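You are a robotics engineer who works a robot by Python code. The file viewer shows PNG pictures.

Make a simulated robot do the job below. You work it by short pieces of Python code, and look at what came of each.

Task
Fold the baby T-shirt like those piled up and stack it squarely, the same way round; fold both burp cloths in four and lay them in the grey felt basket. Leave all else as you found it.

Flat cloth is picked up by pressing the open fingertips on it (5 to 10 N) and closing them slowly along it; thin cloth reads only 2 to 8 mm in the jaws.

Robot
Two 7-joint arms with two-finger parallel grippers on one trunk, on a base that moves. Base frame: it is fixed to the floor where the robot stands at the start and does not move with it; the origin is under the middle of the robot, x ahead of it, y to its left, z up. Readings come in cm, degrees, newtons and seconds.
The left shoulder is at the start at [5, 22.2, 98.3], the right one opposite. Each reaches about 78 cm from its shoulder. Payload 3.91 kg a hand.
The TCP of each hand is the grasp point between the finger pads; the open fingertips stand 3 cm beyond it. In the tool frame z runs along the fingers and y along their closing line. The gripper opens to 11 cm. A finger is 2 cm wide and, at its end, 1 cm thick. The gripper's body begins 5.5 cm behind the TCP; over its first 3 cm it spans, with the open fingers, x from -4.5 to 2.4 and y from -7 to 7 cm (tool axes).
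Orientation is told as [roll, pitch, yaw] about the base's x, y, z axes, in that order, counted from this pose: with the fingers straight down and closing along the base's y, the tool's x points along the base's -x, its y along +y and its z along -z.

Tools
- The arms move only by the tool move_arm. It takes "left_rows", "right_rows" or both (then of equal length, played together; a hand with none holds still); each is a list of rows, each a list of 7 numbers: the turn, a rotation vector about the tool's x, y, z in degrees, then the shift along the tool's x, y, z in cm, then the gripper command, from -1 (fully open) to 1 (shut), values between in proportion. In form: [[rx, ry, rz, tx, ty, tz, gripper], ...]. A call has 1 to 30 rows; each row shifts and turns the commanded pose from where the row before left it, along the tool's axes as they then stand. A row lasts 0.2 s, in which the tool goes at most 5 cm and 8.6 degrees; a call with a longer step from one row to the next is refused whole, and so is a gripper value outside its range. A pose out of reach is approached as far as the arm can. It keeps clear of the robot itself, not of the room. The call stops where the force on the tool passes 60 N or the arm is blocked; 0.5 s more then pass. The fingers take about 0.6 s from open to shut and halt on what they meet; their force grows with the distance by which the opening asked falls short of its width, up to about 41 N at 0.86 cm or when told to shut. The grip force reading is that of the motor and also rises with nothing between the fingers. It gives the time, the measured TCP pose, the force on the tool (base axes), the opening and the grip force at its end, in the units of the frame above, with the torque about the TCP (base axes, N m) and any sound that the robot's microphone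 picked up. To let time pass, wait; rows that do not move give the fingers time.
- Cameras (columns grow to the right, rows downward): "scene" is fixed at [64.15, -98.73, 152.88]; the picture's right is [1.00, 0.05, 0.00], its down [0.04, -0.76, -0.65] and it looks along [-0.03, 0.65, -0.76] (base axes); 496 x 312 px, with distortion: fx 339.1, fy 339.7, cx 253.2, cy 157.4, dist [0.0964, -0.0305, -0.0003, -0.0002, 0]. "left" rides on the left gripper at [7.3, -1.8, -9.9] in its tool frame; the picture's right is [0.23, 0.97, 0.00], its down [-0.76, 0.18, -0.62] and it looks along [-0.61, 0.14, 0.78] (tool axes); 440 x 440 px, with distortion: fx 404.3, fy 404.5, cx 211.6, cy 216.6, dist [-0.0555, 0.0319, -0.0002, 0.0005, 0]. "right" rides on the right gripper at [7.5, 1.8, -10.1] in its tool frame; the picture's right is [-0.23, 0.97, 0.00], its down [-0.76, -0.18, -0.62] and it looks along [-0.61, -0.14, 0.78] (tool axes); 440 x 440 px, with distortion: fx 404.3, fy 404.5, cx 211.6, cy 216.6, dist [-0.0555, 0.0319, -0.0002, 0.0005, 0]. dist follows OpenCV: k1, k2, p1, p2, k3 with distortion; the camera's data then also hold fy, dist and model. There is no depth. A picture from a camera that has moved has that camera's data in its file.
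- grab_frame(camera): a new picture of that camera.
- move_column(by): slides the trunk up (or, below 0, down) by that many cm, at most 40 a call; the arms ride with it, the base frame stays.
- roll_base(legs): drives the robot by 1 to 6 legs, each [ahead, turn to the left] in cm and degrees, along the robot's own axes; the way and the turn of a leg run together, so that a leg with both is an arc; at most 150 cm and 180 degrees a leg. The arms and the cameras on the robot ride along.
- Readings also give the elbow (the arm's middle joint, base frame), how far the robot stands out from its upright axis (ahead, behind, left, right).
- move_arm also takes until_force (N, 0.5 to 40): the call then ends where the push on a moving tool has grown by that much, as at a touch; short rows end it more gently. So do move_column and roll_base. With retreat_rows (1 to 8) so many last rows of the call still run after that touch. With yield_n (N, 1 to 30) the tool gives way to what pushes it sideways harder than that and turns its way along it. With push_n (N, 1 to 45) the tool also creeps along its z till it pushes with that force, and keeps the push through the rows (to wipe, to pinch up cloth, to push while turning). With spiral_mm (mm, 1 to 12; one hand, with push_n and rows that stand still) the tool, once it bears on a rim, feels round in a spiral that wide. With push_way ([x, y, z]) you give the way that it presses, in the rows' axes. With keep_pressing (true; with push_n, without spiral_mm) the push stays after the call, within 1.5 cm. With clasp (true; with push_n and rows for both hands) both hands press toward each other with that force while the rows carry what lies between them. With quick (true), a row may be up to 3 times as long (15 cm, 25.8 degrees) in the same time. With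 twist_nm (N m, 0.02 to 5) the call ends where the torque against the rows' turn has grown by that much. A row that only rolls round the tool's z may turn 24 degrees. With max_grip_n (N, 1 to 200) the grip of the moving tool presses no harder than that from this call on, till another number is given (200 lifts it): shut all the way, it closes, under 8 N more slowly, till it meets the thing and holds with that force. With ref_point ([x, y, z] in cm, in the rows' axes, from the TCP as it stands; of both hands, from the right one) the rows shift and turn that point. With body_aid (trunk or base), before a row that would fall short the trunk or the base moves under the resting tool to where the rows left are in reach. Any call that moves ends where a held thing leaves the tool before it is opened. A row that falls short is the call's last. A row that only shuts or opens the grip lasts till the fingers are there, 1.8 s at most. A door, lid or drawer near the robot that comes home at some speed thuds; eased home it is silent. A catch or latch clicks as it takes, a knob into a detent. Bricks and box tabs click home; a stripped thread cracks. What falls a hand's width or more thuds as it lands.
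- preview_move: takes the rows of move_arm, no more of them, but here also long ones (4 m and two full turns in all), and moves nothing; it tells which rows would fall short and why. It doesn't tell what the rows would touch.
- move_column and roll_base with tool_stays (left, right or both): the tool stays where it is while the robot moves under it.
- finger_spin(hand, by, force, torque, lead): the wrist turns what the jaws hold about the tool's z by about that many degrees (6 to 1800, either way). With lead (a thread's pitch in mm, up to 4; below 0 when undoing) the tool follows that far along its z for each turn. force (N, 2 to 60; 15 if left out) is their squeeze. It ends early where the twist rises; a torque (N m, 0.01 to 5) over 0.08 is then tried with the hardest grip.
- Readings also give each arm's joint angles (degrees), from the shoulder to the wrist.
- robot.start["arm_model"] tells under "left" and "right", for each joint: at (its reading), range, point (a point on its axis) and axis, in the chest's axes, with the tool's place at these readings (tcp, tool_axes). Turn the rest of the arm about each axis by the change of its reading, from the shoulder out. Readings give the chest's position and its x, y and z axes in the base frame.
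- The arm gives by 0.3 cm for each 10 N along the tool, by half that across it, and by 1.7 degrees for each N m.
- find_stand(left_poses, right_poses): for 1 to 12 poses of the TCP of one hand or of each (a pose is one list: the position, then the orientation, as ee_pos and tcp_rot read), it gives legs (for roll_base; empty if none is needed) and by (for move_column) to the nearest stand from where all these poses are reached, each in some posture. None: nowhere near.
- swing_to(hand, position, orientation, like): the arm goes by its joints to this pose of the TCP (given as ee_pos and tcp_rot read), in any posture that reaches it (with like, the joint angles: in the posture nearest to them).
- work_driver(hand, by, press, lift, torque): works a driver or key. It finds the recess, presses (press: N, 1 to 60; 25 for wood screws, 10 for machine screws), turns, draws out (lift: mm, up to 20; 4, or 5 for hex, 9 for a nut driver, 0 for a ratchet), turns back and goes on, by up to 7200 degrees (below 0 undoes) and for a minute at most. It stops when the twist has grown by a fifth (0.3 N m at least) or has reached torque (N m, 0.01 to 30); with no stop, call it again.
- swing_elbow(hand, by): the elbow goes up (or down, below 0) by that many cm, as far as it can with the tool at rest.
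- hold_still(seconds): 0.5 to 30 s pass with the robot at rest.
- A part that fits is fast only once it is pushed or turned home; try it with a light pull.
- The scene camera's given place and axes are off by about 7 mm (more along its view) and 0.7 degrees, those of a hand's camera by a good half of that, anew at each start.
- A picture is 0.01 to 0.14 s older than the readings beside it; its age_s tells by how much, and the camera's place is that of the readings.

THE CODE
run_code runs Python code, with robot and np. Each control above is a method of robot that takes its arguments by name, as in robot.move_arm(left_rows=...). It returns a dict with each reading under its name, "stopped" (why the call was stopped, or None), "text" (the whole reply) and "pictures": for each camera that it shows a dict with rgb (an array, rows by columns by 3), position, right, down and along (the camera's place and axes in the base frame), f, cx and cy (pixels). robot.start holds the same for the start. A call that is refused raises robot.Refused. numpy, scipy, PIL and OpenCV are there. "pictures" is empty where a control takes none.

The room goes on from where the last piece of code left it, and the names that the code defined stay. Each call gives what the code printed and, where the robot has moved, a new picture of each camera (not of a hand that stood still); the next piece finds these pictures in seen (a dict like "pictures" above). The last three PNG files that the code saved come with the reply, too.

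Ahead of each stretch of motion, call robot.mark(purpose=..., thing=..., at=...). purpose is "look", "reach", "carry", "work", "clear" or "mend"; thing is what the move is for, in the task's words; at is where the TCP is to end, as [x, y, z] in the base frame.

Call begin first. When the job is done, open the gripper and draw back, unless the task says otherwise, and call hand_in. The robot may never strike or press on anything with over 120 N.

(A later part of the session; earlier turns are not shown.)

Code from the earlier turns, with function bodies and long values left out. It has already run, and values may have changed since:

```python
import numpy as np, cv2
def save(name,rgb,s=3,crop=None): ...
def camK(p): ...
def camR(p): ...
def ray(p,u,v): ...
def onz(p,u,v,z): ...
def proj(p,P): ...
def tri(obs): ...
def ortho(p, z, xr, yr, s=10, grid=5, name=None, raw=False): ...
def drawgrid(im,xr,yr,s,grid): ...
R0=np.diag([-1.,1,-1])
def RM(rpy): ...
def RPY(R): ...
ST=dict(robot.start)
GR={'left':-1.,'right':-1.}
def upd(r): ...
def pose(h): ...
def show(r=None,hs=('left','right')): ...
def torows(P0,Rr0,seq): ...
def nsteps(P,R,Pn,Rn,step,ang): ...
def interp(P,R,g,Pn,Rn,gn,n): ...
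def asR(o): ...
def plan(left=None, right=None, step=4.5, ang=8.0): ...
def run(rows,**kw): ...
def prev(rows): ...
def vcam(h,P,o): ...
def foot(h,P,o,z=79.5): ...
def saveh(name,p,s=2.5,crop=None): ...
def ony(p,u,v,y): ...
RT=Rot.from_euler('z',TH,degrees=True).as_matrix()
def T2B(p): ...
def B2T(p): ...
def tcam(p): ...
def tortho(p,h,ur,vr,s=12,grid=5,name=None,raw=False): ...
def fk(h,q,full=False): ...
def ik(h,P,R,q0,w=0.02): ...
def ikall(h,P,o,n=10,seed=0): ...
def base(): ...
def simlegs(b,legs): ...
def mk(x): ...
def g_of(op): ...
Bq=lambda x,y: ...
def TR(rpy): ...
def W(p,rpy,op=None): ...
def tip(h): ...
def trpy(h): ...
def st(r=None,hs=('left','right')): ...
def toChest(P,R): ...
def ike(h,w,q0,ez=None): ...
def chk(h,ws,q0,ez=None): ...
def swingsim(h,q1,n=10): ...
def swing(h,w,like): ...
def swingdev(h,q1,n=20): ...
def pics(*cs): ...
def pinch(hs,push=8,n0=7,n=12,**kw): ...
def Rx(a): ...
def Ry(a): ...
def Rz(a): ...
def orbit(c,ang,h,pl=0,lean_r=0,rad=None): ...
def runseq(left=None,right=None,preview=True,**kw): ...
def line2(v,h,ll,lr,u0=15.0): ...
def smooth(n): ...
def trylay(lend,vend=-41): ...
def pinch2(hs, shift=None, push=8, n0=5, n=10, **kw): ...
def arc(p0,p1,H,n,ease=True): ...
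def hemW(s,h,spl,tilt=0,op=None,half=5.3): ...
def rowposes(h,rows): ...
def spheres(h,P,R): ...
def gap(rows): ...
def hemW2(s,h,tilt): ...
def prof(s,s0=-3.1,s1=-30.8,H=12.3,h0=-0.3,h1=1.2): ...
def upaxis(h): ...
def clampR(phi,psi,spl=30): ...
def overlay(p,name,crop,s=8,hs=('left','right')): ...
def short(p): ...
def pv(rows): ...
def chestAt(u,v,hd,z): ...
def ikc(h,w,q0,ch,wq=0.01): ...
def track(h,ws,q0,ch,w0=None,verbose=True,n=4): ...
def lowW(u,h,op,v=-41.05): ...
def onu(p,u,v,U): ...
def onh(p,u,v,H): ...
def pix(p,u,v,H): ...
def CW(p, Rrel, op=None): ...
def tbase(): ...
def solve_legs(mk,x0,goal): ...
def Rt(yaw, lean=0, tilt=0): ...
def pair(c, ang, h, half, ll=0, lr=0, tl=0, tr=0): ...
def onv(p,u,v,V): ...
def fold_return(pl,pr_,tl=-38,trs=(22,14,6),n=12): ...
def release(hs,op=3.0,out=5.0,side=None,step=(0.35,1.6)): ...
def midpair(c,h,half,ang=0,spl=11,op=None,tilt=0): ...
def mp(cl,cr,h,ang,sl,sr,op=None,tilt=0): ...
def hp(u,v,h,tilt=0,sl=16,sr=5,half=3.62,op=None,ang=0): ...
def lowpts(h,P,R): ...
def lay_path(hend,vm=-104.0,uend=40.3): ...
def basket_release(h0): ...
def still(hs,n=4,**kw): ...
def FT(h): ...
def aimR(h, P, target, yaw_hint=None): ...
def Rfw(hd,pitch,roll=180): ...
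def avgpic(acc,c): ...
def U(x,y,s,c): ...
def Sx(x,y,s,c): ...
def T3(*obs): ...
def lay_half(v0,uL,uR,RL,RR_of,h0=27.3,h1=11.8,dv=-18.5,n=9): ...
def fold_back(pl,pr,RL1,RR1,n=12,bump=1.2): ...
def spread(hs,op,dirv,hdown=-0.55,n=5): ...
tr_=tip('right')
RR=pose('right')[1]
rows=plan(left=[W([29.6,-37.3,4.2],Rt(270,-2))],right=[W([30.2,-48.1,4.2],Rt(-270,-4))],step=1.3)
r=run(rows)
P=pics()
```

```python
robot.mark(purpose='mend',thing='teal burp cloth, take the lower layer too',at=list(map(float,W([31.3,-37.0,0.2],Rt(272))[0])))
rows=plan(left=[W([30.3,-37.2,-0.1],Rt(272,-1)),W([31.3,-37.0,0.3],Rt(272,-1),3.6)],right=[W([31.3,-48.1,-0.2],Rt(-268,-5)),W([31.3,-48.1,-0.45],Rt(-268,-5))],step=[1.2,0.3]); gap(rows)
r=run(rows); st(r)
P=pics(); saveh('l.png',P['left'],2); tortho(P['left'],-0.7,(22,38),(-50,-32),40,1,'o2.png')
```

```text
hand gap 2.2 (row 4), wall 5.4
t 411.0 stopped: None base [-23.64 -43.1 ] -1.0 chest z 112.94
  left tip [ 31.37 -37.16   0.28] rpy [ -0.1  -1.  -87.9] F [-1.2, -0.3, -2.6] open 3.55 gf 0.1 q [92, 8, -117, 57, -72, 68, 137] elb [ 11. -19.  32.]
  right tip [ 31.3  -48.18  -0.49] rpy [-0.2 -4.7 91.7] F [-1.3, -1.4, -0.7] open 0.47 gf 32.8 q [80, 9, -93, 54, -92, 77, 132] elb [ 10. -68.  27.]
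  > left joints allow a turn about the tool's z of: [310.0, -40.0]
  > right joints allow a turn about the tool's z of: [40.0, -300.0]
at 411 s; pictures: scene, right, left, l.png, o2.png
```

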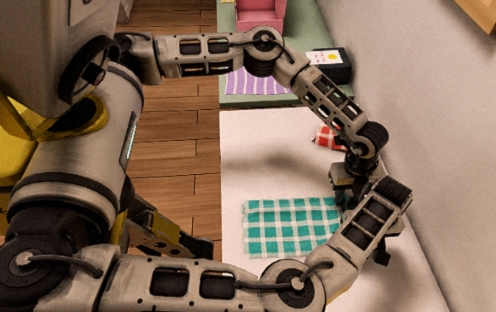

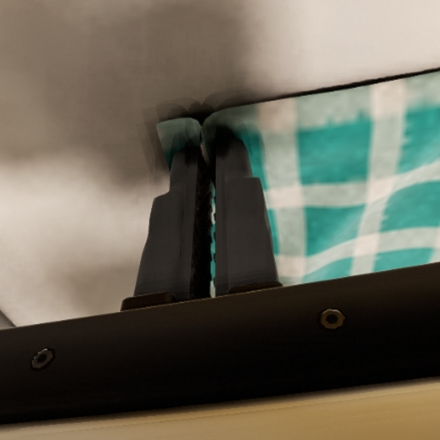

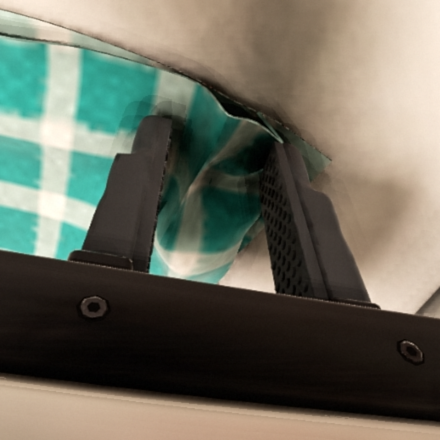

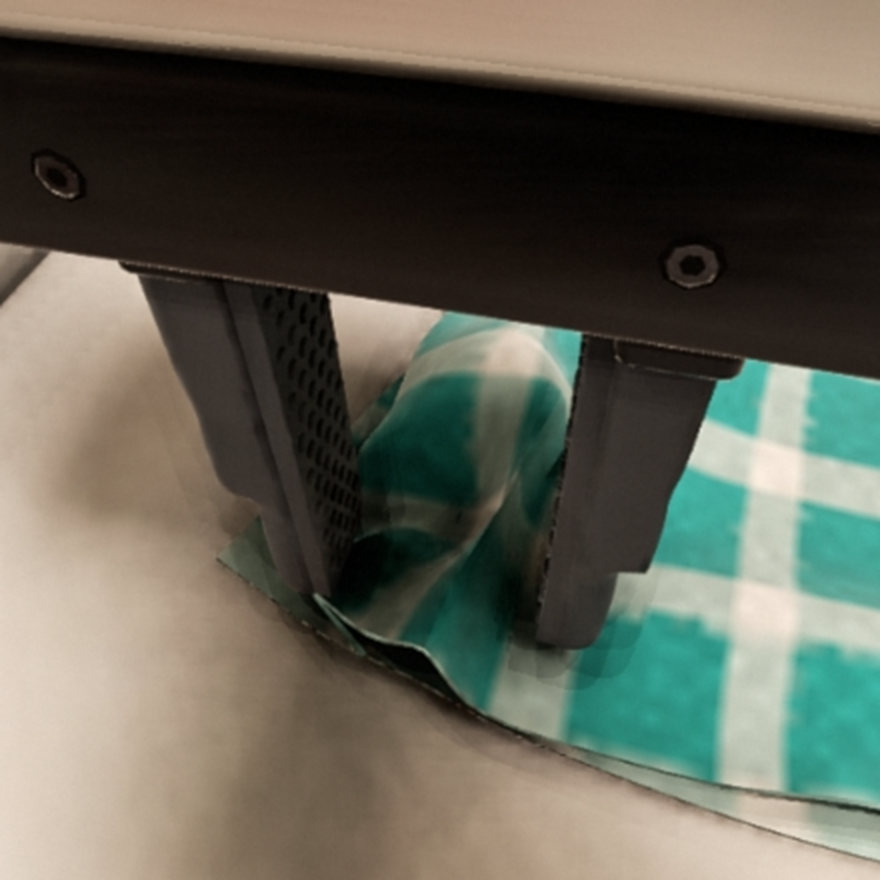

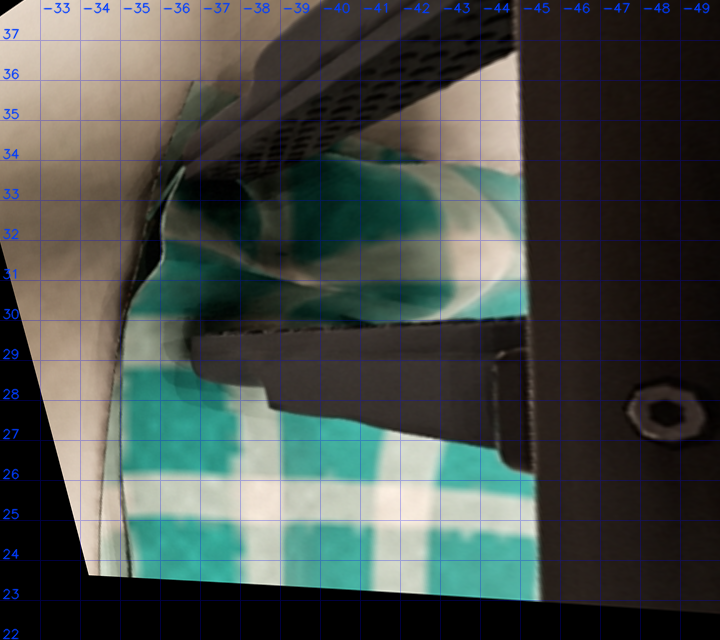

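```python
Rl=RT@Ry(1.9)@Rz(270)@R0
r=run(plan(left=[W([31.65,-37.4,0.1],Rl,4.1),W([31.65,-37.4,-0.62],Rl,4.1)],step=0.4))
robot.mark(purpose='work',thing='teal burp cloth, pinch both layers',at=list(map(float,W([29.9,-37.4,-0.7],Rl)[0])))
r=pinch2(['left'],shift={'left':[-1.7,0,0]},push=9,n0=3); st(r,['left'])
P=pics(); saveh('l.png',P['left'],2)
```

```text
t 415.4 stopped: None base [-23.64 -43.1 ] -1.0 chest z 112.94
  left tip [ 30.12 -37.38  -0.75] rpy [ -1.4  -0.1 -90. ] F [2.1, -0.2, 8.3] open 0.51 gf 8.8 q [91, 8, -118, 58, -72, 68, 137] elb [ 11. -19.  32.]
  > left joints allow a turn about the tool's z of: [310.0, -40.0]
at 415 s; pictures: scene, left, l.png
```

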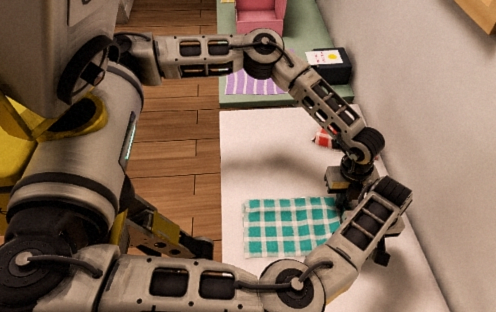

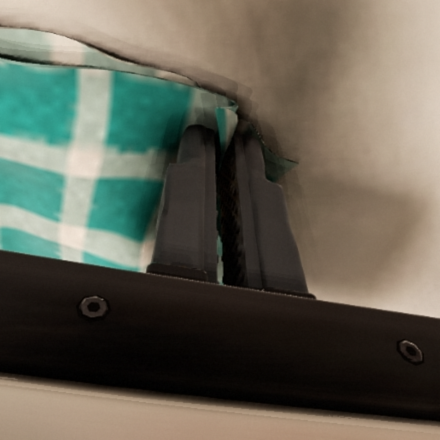

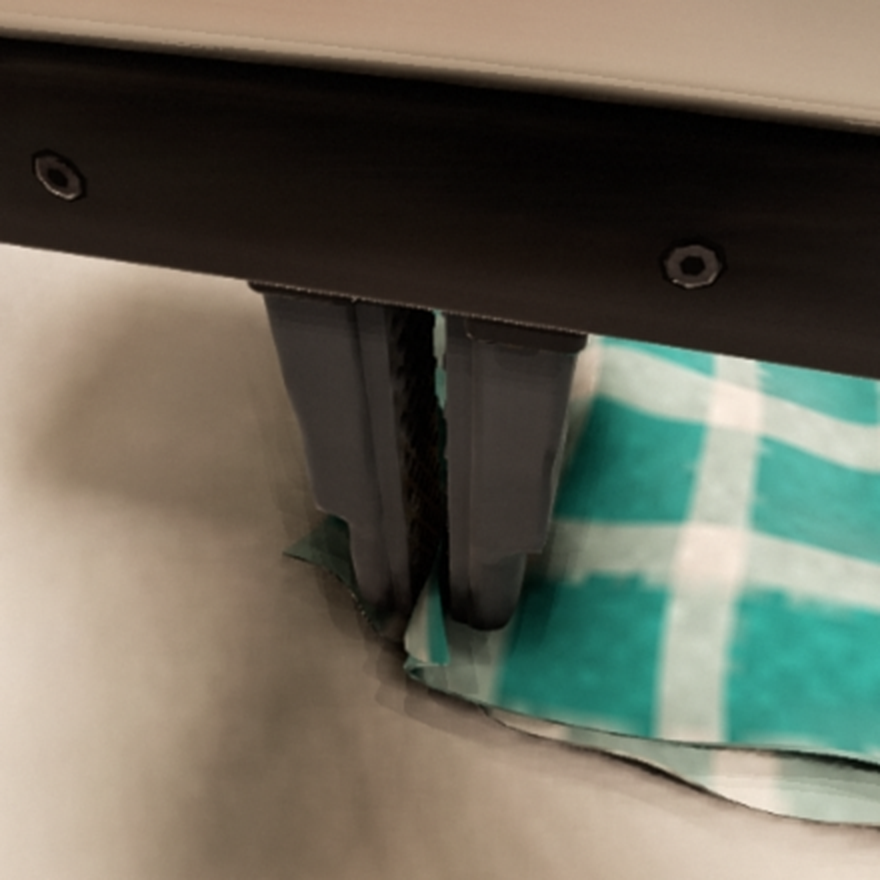

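```python
tl,tr_=tip('left'),tip('right')
robot.mark(purpose='work',thing='teal burp cloth, lift the far end',at=list(map(float,W([28.5,-37.4,7],Rt(270))[0])))
r=run({'left_rows':[[0,0,0,0,0,0,1.]]*2,'right_rows':[[0,0,0,0,0,0,1.]]*2}); st(r)
if ST['left_finger_force']>20 and ST['left_opening']>0.28:
    rows=plan(left=[W([28.6,-37.4,6.5],Rt(270,-2))],right=[W([29.4,-48.1,7],Rt(-270,-4))],step=1.5); gap(rows)
    r=run(rows); st(r)
P=pics(); saveh('l.png',P['left'],2); saveh('r.png',P['right'],2); save('s.png',P['scene']['rgb'],6,(220,150,400,290))
```

```text
t 415.8 stopped: None base [-23.64 -43.1 ] -1.0 chest z 112.94
  left tip [ 30.12 -37.37  -0.75] rpy [ -1.5  -0.1 -90. ] F [1.9, -0.8, 8.3] open 0.51 gf 9.2 q [91, 8, -118, 58, -72, 68, 137] elb [ 11. -19.  32.]
  right tip [ 31.26 -48.17  -0.46] rpy [-0.2 -4.8 91.7] F [-0.4, -0.9, -0.5] open 0.47 gf 33.0 q [80, 9, -93, 54, -92, 77, 132] elb [ 10. -68.  27.]
  > left joints allow a turn about the tool's z of: [310.0, -40.0]
  > right joints allow a turn about the tool's z of: [40.0, -180.0]
at 416 s; pictures: scene, l.png, r.png, s.png
```

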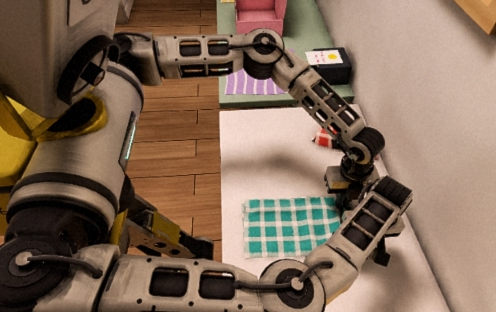

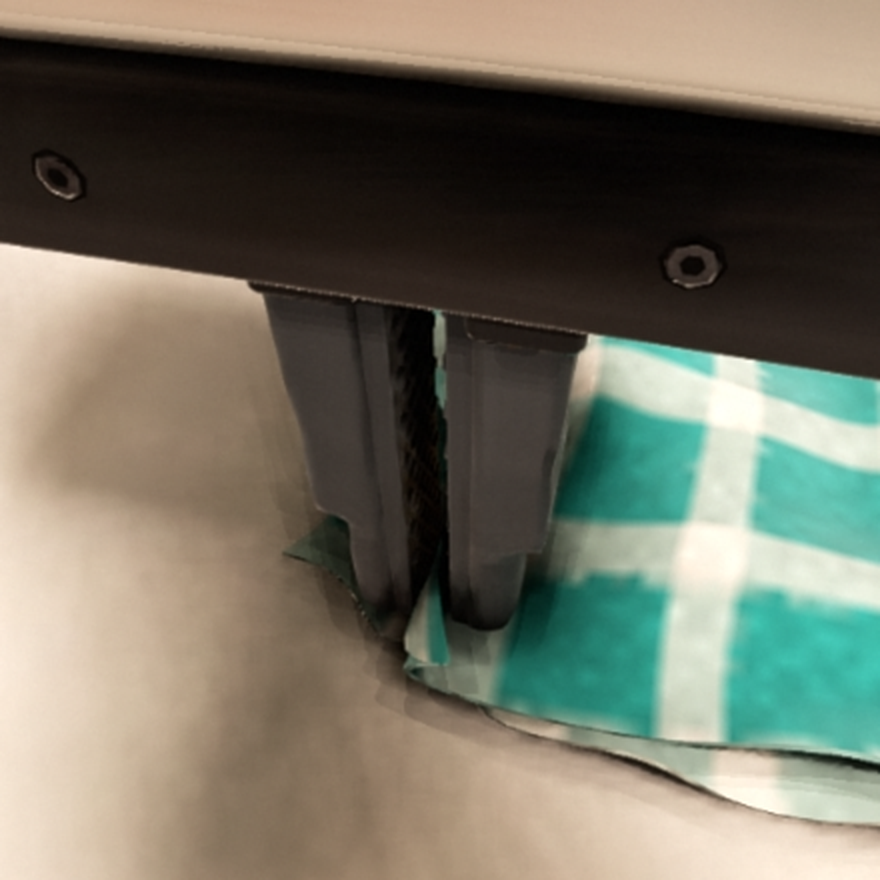

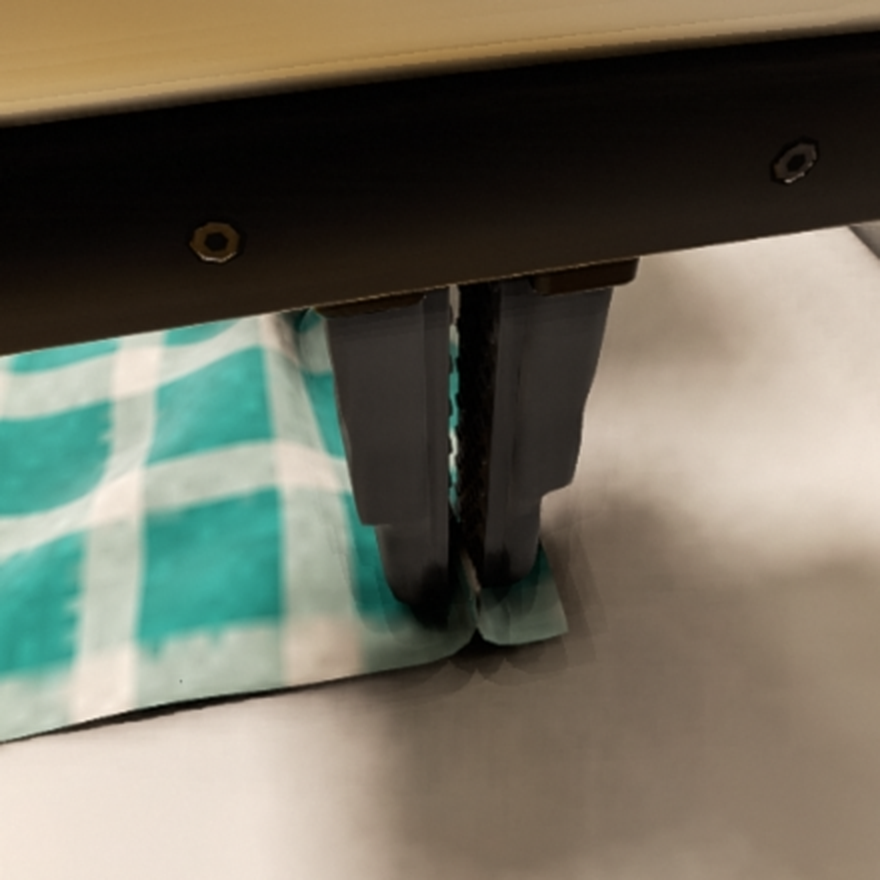

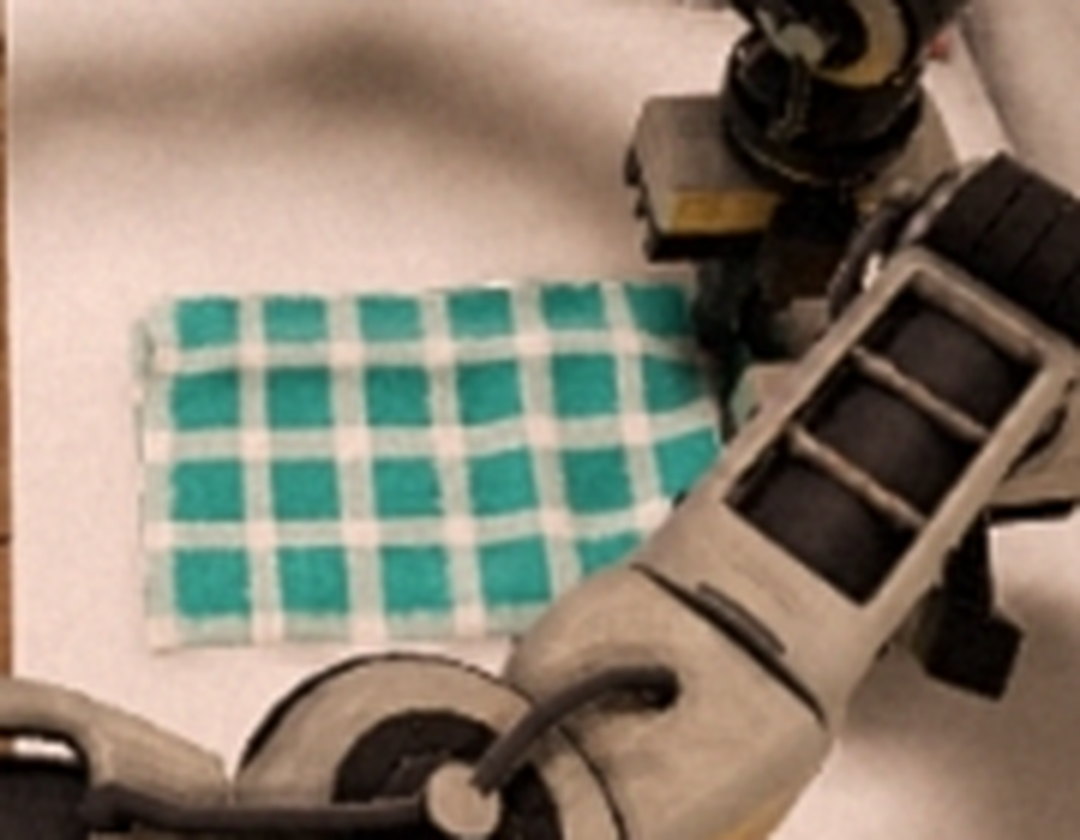

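```python
rows=plan(left=[W([28.6,-37.4,6.5],Rt(270,-2))],right=[W([29.4,-48.1,7],Rt(-270,-4))],step=1.5); gap(rows)
r=run(rows); st(r)
P=pics(); saveh('l.png',P['left'],2); saveh('r.png',P['right'],2); save('s.png',P['scene']['rgb'],6,(220,150,400,290))
```

```text
hand gap 1.8 (row 1), wall 5.8
t 417.5 stopped: None base [-23.64 -43.1 ] -1.0 chest z 112.94
  left tip [ 28.36 -37.33   6.  ] rpy [ -0.7  -1.6 -90.2] F [-1.6, -0.1, -2.9] open 0.39 gf 4.5 q [100, 14, -115, 71, -71, 71, 142] elb [ 10. -16.  36.]
  right tip [ 29.4  -48.08   7.05] rpy [ 0.1 -4.3 90.3] F [-0.8, -0.8, -0.6] open 0.47 gf 32.9 q [87, 13, -91, 65, -89, 84, 140] elb [ 10. -71.  30.]
  > left joints allow a turn about the tool's z of: [310.0, -30.0]
  > right joints allow a turn about the tool's z of: [30.0, -180.0]
at 417 s; pictures: scene, right, left, l.png, r.png, s.png
```

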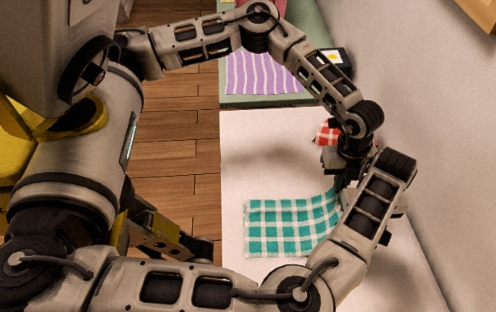

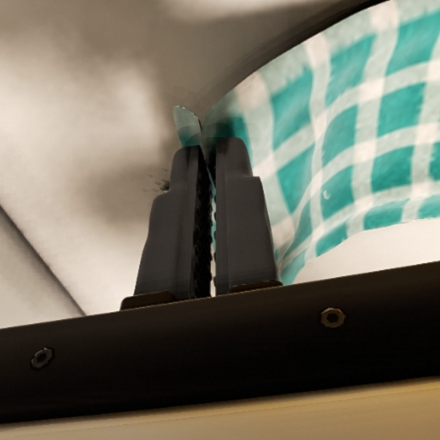

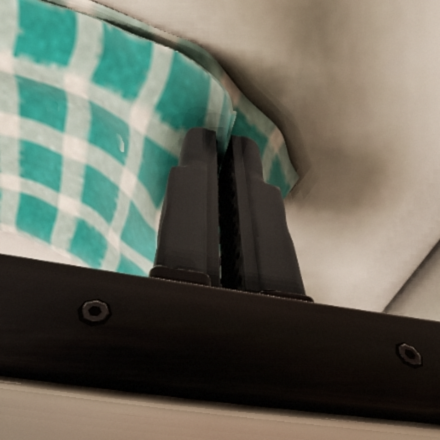

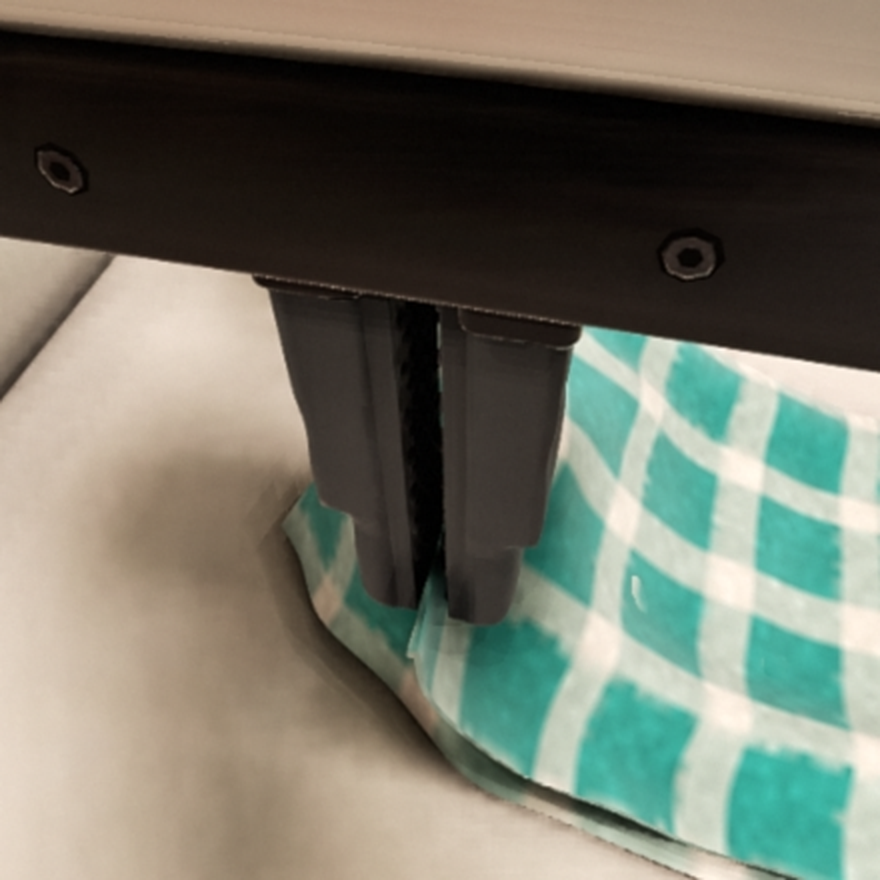

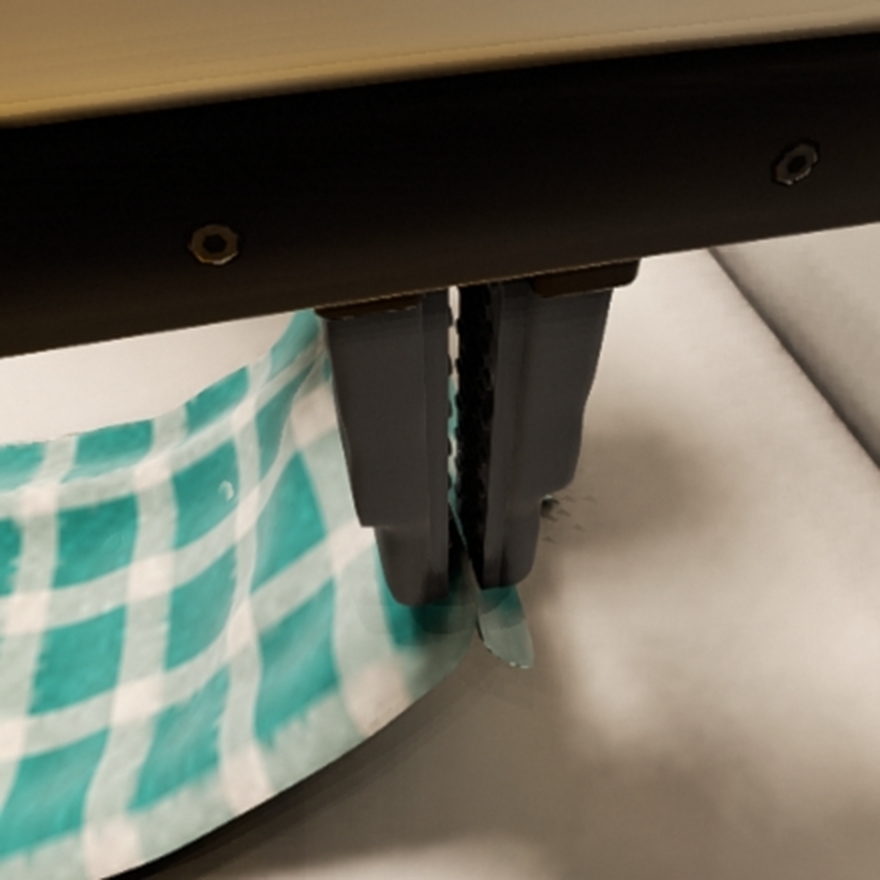

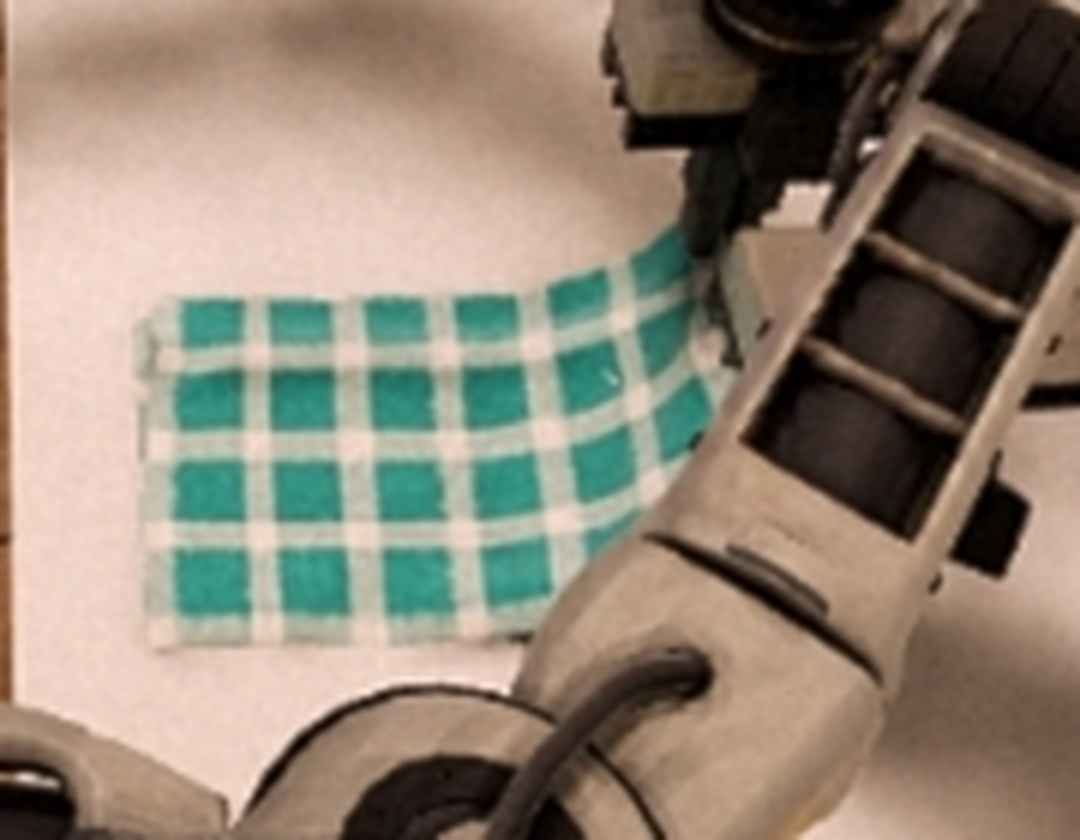

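```python
robot.mark(purpose='mend',thing='teal burp cloth, lay the end back flat',at=list(map(float,W([31.5,-37.2,-0.5],Rt(270))[0])))
rows=plan(left=[W([30.4,-37.1,2.5],Rt(270,-1)),W([30.3,-37.0,-0.45],Rt(270,-1))],right=[W([31.2,-48.2,2.7],Rt(-270,-4.5)),W([31.3,-48.2,-0.55],Rt(-270,-5))],step=[1.5,1.0]); gap(rows)
r=run(rows)
rows={}
for h,op in(('left',4.2),('right',3.4)):
    d=pose(h)[1].T@(RT@np.array([(op-0.4)/2,0,0]))/6; g0=g_of(0.4)
    rows[h+'_rows']=[[0,0,0,0,0,0,1.]]*2+[[0,0,0,*map(float,d),float(g0+(g_of(op)-g0)*k/6)] for k in range(1,7)]
r=run(rows,push_n=4); st(r)
P=pics(); saveh('l.png',P['left'],2); saveh('r.png',P['right'],2)
```

```text
hand gap 2.1 (row 1), wall 5.4
t 421.4 stopped: None base [-23.65 -43.1 ] -1.0 chest z 112.96
  left tip [ 32.18 -36.96  -0.75] rpy [ -0.1  -1.1 -89.7] F [-2.2, 1.2, 5.3] open 4.25 gf 0.4 q [90, 7, -116, 52, -72, 69, 133] elb [ 11. -20.  31.]
  right tip [ 32.78 -48.2   -0.66] rpy [ 0.  -4.8 89.7] F [-2.0, -0.3, 4.5] open 3.39 gf 0.0 q [79, 5, -93, 45, -91, 77, 129] elb [ 10. -67.  26.]
  > left joints allow a turn about the tool's z of: [300.0, -40.0]
  > right joints allow a turn about the tool's z of: [40.0, -300.0]
at 421 s; pictures: scene, right, left, l.png, r.png
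```

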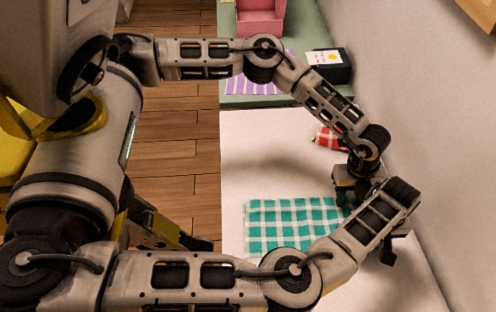

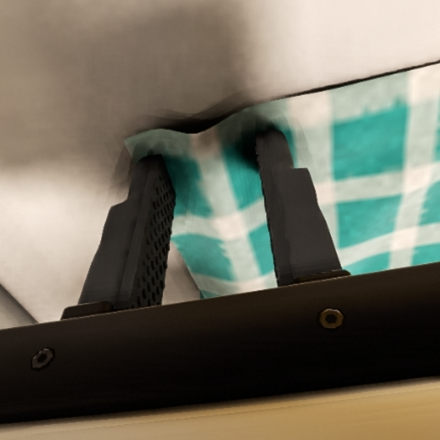

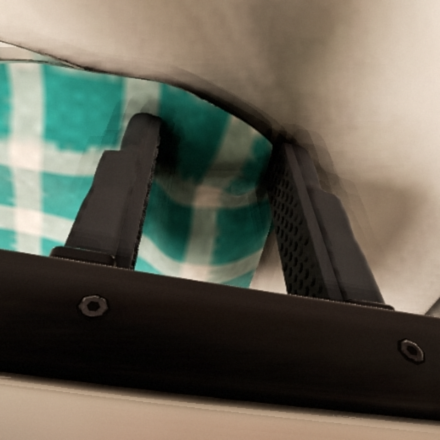

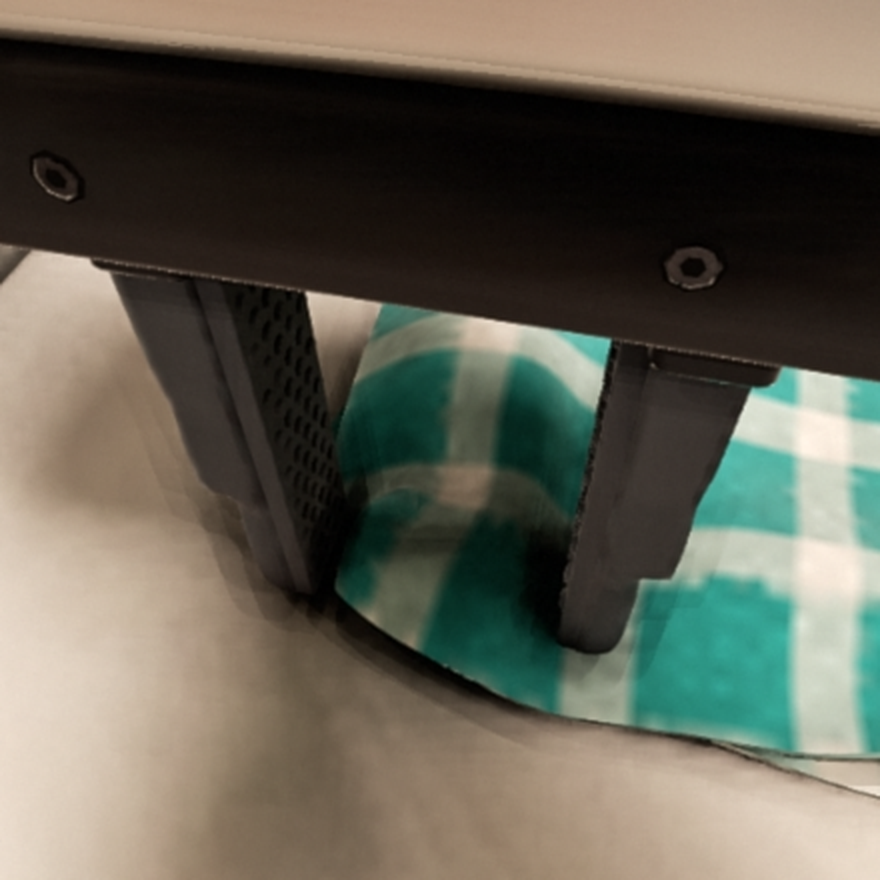

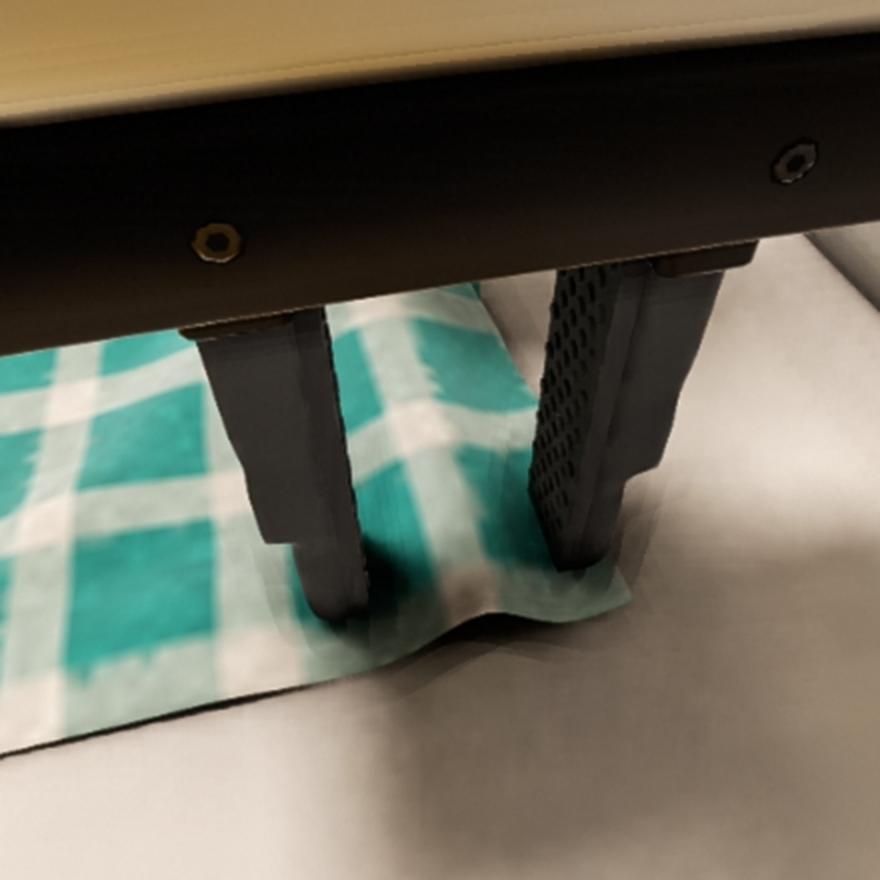

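```python
acc=[pics('left','right') for _ in range(10)]; Pl=avgpic(acc,'left');Pr=avgpic(acc,'right')
def bright(p,g=0.55):
    q=dict(p); q['rgb']=(255*(np.asarray(p['rgb'])/255.)**g).astype(np.uint8); return q
saveh('l.png',bright(Pl),6,(120,220,330,400)); saveh('r.png',bright(Pr),7,(150,130,300,260)); tortho(bright(Pl),-0.7,(22,38),(-50,-32),40,1,'o2.png')
```

```text
at 421 s; pictures: l.png, r.png, o2.png
```

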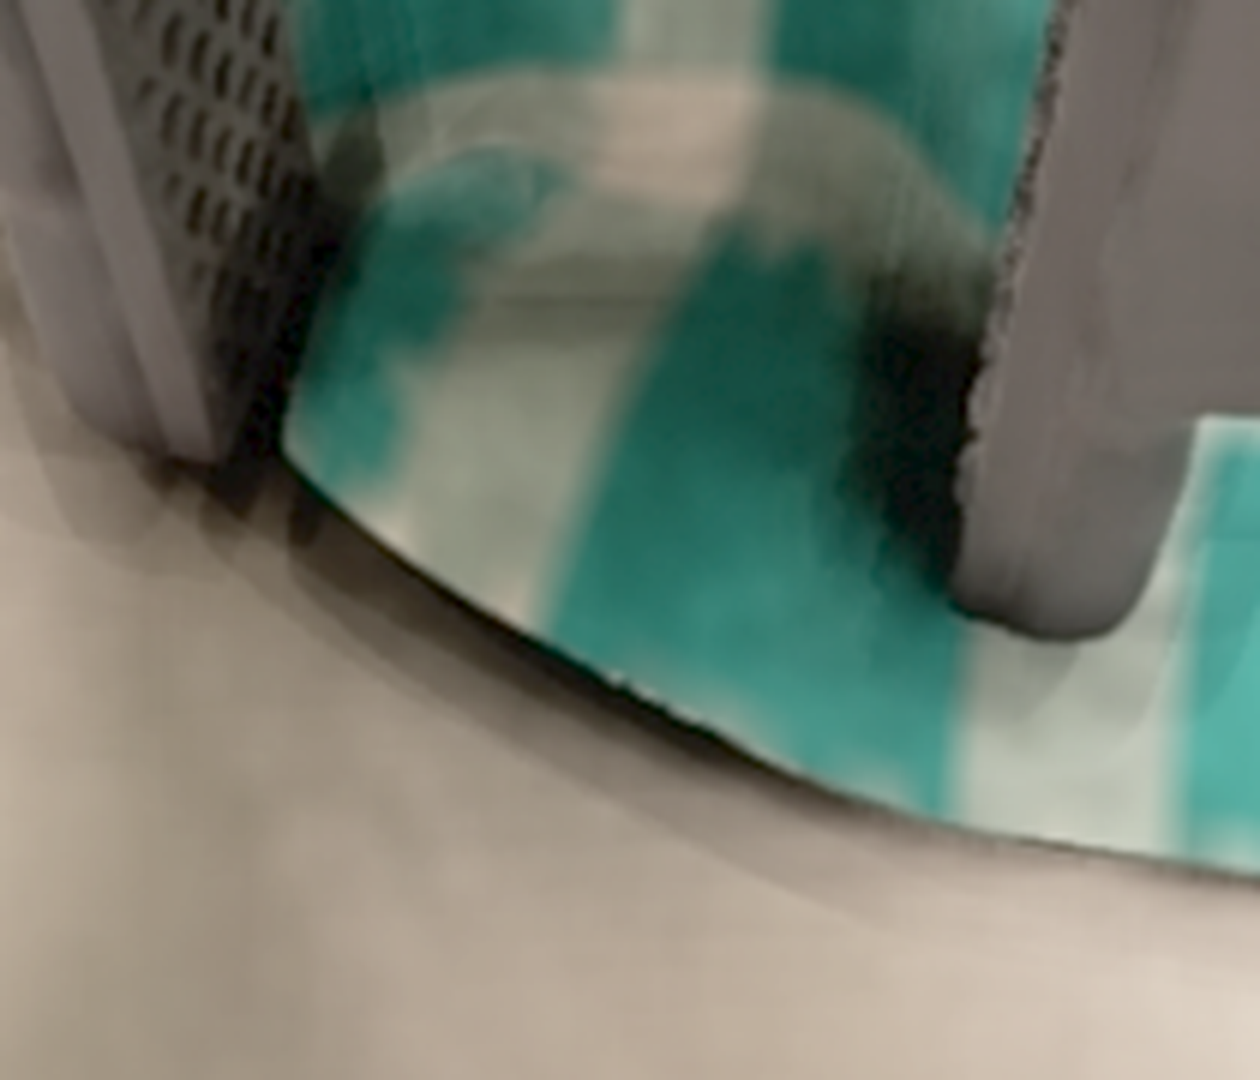

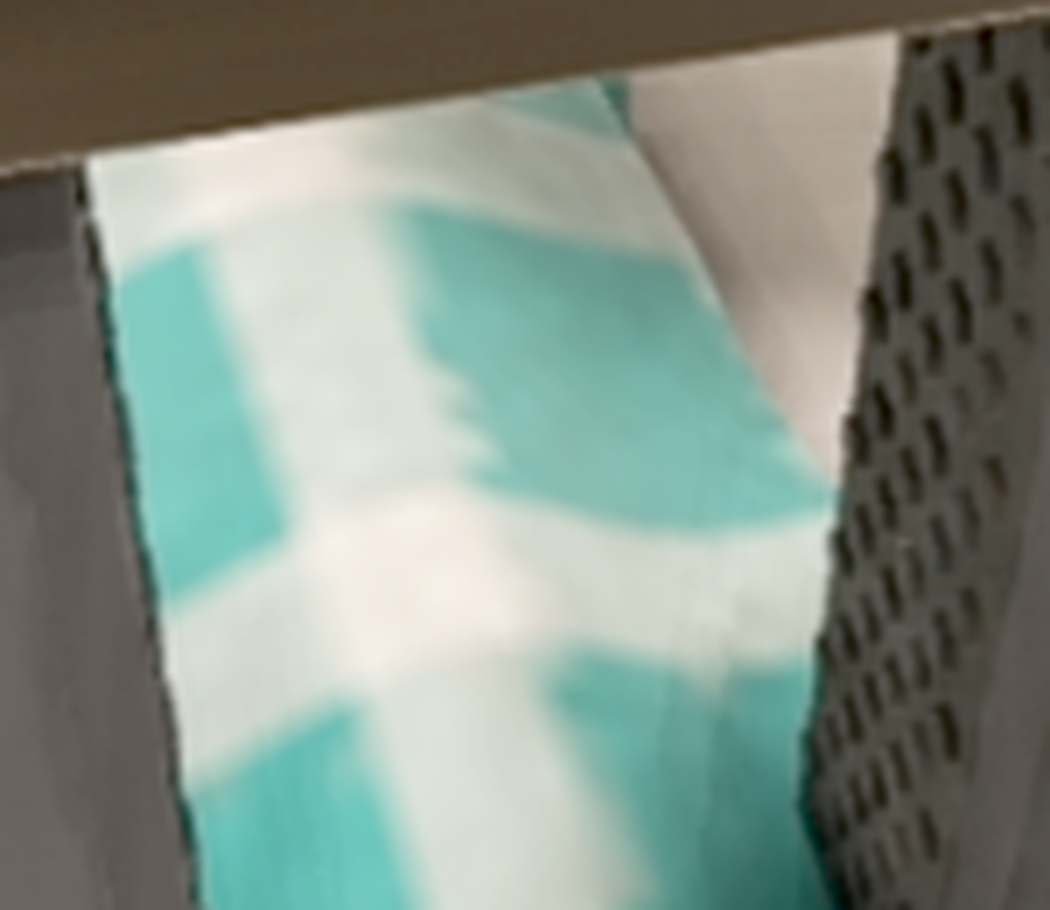

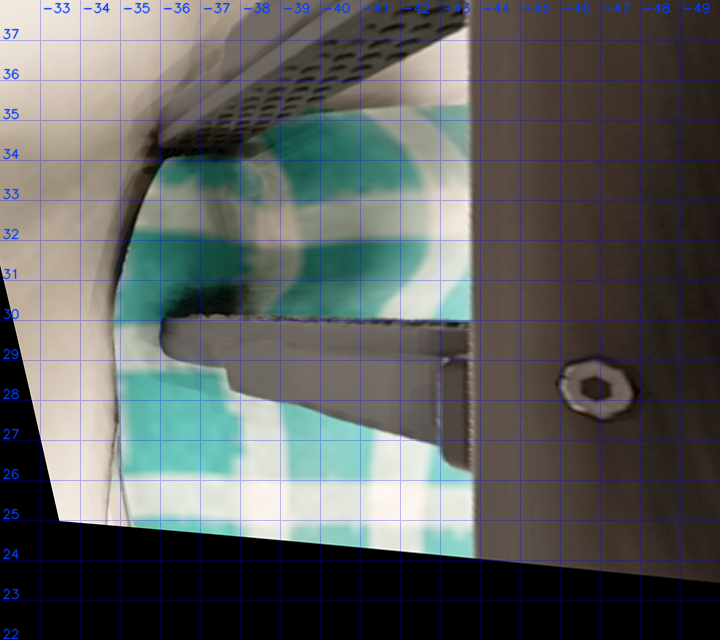

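```python
def chT(u,v,hd,z=113):
    Rb=RT@Rz(hd); return (np.r_[T2B([u,v,0])[:2],z]+Rb@np.array([ST['chest position'][0]-base()[0],0,0])*0+Rb@choff,Rb)
choff=Rz(base()[2]).T@np.r_[np.array(ST['chest position'][:2])-base()[:2],0]; print(choff)
vm=-42.7
seq=[hp(6.3,vm,3,2,3,3,5.6),hp(6.3,vm,-0.5,2,3,3,5.6),hp(-3.2,vm,-0.5,2,3,3,5.6),hp(-2,vm,-1,-30,3,3,5.6),hp(-0.6,vm,-1,-55,3,3,5.6),hp(3,vm,10,-35,3,3,5.6),hp(10,vm,32,-15,3,3,5.6),hp(8,vm,40,-20,3,3,5.6)]
for bu in(-44,-49):
    print('base',bu)
    for i,h in enumerate(('left','right')):
        track(h,[w[i] for w in seq],ST[h+'_joint angles'],chT(bu,-42.7,-1),n=3)
```

```text
[-0.55  0.01  0.  ]
base -44
   [  6. -37.   3.] [97, 16, -116, 74, -72, 68, 144] err 0.00 elb [34. 28.  3.] wr [51.  8. -7.]
   [  6. -37.  -0.] [94, 14, -117, 72, -74, 65, 143] err 0.00 elb [34. 28.  1.] wr [ 51.   8. -10.]
   [ -3. -37.  -0.] [100, 20, -123, 99, -81, 58, 164] err 0.00 elb [33. 31.  4.] wr [ 42.   7. -10.]
   [ -2. -37.  -1.] [119, 5, -147, 103, -84, 29, 172] err 9.50 elb [32. 24. 13.] wr [ 41.   8. -10.]
   [ -1. -37.  -1.] [56, 33, -85, 120, -164, 84, 172] err 12.78 elb [ 27.  37. -14.] wr [ 31.   8. -14.]
   [  3. -37.  10.] [57, 26, -63, 118, -147, 101, 160] err 12.78 elb [ 29.  34. -14.] wr [35.  7. -4.]
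   [ 10. -37.  32.] [102, 14, -65, 68, -101, 109, 143] err 12.78 elb [34. 27.  7.] wr [49.  8. 21.]
   [  8. -37.  40.] [119, 15, -78, 66, -86, 104, 143] err 12.78 elb [30. 28. 15.] wr [45.  8. 29.]
   [  6. -48.   3.] [83, 16, -93, 71, -91, 82, 144] err 0.00 elb [ 34. -28.  -4.] wr [52. -6. -7.]
   [  6. -48.  -0.] [80, 15, -95, 69, -93, 79, 143] err 0.00 elb [ 34. -28.  -5.] wr [ 52.  -6. -11.]
   [ -3. -48.  -0.] [79, 24, -96, 97, -98, 79, 162] err 0.00 elb [ 32. -33.  -6.] wr [ 42.  -6. -11.]
   [ -2. -48.  -1.] [51, 28, -78, 117, -153, 90, 169] err 0.00 elb [ 26. -34. -17.] wr [ 32.  -6. -14.]
   [ -1. -48.  -1.] [57, 31, -87, 118, -164, 83, 172] err 7.07 elb [ 27. -36. -14.] wr [ 31.  -7. -15.]
   [  3. -48.  10.] [58, 24, -64, 116, -147, 100, 160] err 7.07 elb [ 29. -33. -14.] wr [35. -6. -4.]
   [ 10. -48.  32.] [102, 10, -65, 65, -102, 109, 141] err 7.07 elb [ 34. -26.   7.] wr [49. -6. 21.]
   [  8. -48.  40.] [118, 12, -77, 63, -87, 104, 142] err 7.07 elb [ 31. -27.  14.] wr [45. -6. 29.]
base -49
   [  6. -37.   3.] [93, 9, -114, 54, -69, 73, 132] err 0.00 elb [35. 25.  1.] wr [56.  8. -7.]
   [  6. -37.  -0.] [89, 8, -115, 52, -70, 70, 131] err 0.00 elb [35. 24. -1.] wr [ 56.   8. -10.]
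   [ -3. -37.  -0.] [96, 18, -119, 86, -77, 62, 153] err 0.00 elb [34. 30.  2.] wr [ 47.   8. -10.]
   [ -2. -37.  -1.] [63, 30, -86, 109, -145, 81, 172] err 0.01 elb [ 29.  35. -12.] wr [ 36.   7. -14.]
   [ -1. -37.  -1.] [59, 31, -87, 111, -164, 77, 172] err 5.70 elb [ 28.  36. -14.] wr [ 35.   8. -16.]
   [  3. -37.  10.] [64, 26, -67, 107, -142, 92, 158] err 5.70 elb [ 30.  34. -11.] wr [40.  7. -4.]
   [ 10. -37.  32.] [102, 5, -61, 48, -110, 107, 130] err 5.70 elb [34. 23.  7.] wr [54.  8. 21.]
   [  8. -37.  40.] [116, 7, -72, 47, -97, 105, 131] err 5.70 elb [32. 24. 13.] wr [50.  8. 29.]
   [  6. -48.   3.] [83, 7, -92, 50, -90, 83, 132] err 0.00 elb [ 35. -24.  -4.] wr [57. -6. -7.]
   [  6. -48.  -0.] [80, 6, -93, 47, -91, 80, 130] err 0.00 elb [ 34. -23.  -5.] wr [ 57.  -6. -11.]
   [ -3. -48.  -0.] [80, 20, -96, 83, -95, 78, 153] err 0.00 elb [ 33. -31.  -5.] wr [ 47.  -6. -11.]
   [ -2. -48.  -1.] [60, 27, -82, 107, -146, 81, 168] err 0.00 elb [ 29. -34. -14.] wr [ 37.  -6. -14.]
   [ -1. -48.  -1.] [60, 29, -88, 109, -164, 76, 172] err 5.56 elb [ 28. -35. -13.] wr [ 35.  -7. -16.]
   [  3. -48.  10.] [65, 24, -69, 105, -142, 91, 158] err 5.56 elb [ 31. -32. -11.] wr [40. -6. -4.]
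   [ 10. -48.  32.] [103, 2, -61, 44, -111, 106, 128] err 5.56 elb [ 34. -21.   7.] wr [54. -6. 21.]
   [  8. -48.  40.] [115, 3, -70, 43, -99, 105, 129] err 5.56 elb [ 32. -22.  13.] wr [50. -6. 29.]
at 421 s; pictures: none, as the robot has not moved
```

```python
q0={h:ST[h+'_joint angles'] for h in('left','right')}
for bu,z in[(-50,113),(-55,113),(-59,113),(-55,103),(-50,103)]:
  for s in(5,15,25):
    out=[]
    for tl in(-45,-60):
        seq=[hp(-3.2,vm,-0.5,2,3,3,5.6),hp(-2,vm,-1,-25,s/2,s/2,5.6),hp(-0.6,vm,-1,tl,s,s,5.6)]
        q,e=track('right',[w[1] for w in seq],q0['right'],chT(bu,-42.7,-1,z),verbose=False,n=3)
        out.append((tl,q.round(0).astype(int).tolist(),round(e,1)))
    print(bu,z,s,out)
```

```text
-50 113 5 [(-45, [57, 29, -86, 108, -164, 74, 172], np.float64(0.7)), (-60, [62, 30, -90, 108, -164, 71, 172], np.float64(7.4))]
-50 113 15 [(-45, [56, 35, -86, 110, -164, 60, 172], np.float64(0.0)), (-60, [62, 37, -91, 110, -164, 56, 172], np.float64(6.7))]
-50 113 25 [(-45, [46, 40, -74, 109, -159, 47, 158], np.float64(0.0)), (-60, [-1, 4, -18, 110, -164, 45, 90], np.float64(0.7))]
-55 113 5 [(-45, [56, 26, -81, 97, -163, 69, 166], np.float64(0.0)), (-60, [64, 27, -91, 98, -164, 64, 172], np.float64(6.0))]
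-55 113 15 [(-45, [54, 31, -79, 99, -159, 55, 162], np.float64(0.0)), (-60, [65, 33, -92, 99, -164, 50, 172], np.float64(5.3))]
-55 113 25 [(-45, [57, 36, -83, 98, -152, 39, 159], np.float64(0.0)), (-60, [14, 15, -30, 99, -164, 40, 108], np.float64(0.0))]
-59 113 5 [(-45, [62, 23, -85, 87, -158, 62, 165], np.float64(0.0)), (-60, [66, 24, -92, 88, -164, 58, 172], np.float64(4.9))]
-59 113 15 [(-45, [61, 28, -85, 89, -153, 49, 161], np.float64(0.0)), (-60, [11, -22, 6, 90, -164, 45, 58], np.float64(3.3))]
-59 113 25 [(-45, [65, 33, -90, 87, -145, 33, 158], np.float64(0.0)), (-60, [28, 23, -46, 90, -164, 34, 126], np.float64(0.0))]
-55 103 5 [(-45, [67, 27, -78, 106, -151, 79, 164], np.float64(0.0)), (-60, [69, 30, -86, 110, -164, 75, 172], np.float64(2.3))]
-55 103 15 [(-45, [68, 34, -79, 108, -146, 65, 162], np.float64(0.0)), (-60, [69, 36, -87, 112, -164, 60, 172], np.float64(1.6))]
-55 103 25 [(-45, [72, 40, -85, 107, -139, 48, 159], np.float64(0.0)), (-60, [48, 38, -66, 111, -164, 48, 153], np.float64(0.0))]
-50 103 5 [(-45, [60, 28, -73, 117, -156, 88, 164], np.float64(0.0)), (-60, [67, 32, -84, 120, -164, 83, 172], np.float64(3.4))]
-50 103 15 [(-45, [58, 36, -71, 119, -152, 74, 162], np.float64(0.0)), (-60, [66, 39, -85, 122, -164, 68, 172], np.float64(2.7))]
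-50 103 25 [(-45, [61, 43, -75, 119, -145, 57, 159], np.float64(0.0)), (-60, [15, 19, -30, 122, -164, 61, 116], np.float64(0.5))]
at 421 s; pictures: none, as the robot has not moved
```

```python
robot.mark(purpose='clear',thing='teal burp cloth, leave the far end',at=list(map(float,W([35,-37,4],Rt(270))[0])))
rows=plan(left=[W([32.5,-37,2.2],Rt(270,-1),4.8),W([35,-37,4.5],Rt(270,-2),10.6)],right=[W([32.9,-48.2,2.2],Rt(-270,-4),3.8),W([35,-48.2,4.5],Rt(-270,-2),10.6)],step=[1.5,1.2]); s=short(pv(rows)); g,w=gap(rows); print(s)
if s=='OK' and w>1: r=run(rows); st(r)
P=pics(); saveh('l.png',P['left'],2); saveh('r.png',P['right'],2)
```

```text
hand gap 1.7 (row 5), wall 1.7
OK
t 422.9 stopped: None base [-23.65 -43.1 ] -1.0 chest z 112.94
  left tip [ 35.03 -37.09   4.29] rpy [  0.1  -1.9 -90.2] F [-0.7, -0.6, -1.5] open 10.65 gf 0.1 q [92, 4, -113, 42, -70, 75, 126] elb [ 11. -21.  32.]
  right tip [ 35.   -48.24   4.22] rpy [-0.2 -1.7 90.1] F [-2.3, 0.8, -0.4] open 10.57 gf 0.0 q [84, -1, -92, 34, -90, 83, 124] elb [ 10. -63.  29.]
  > left joints allow a turn about the tool's z of: [300.0, -50.0]
  > right joints allow a turn about the tool's z of: [50.0, -290.0]
at 423 s; pictures: scene, right, left, l.png, r.png
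```

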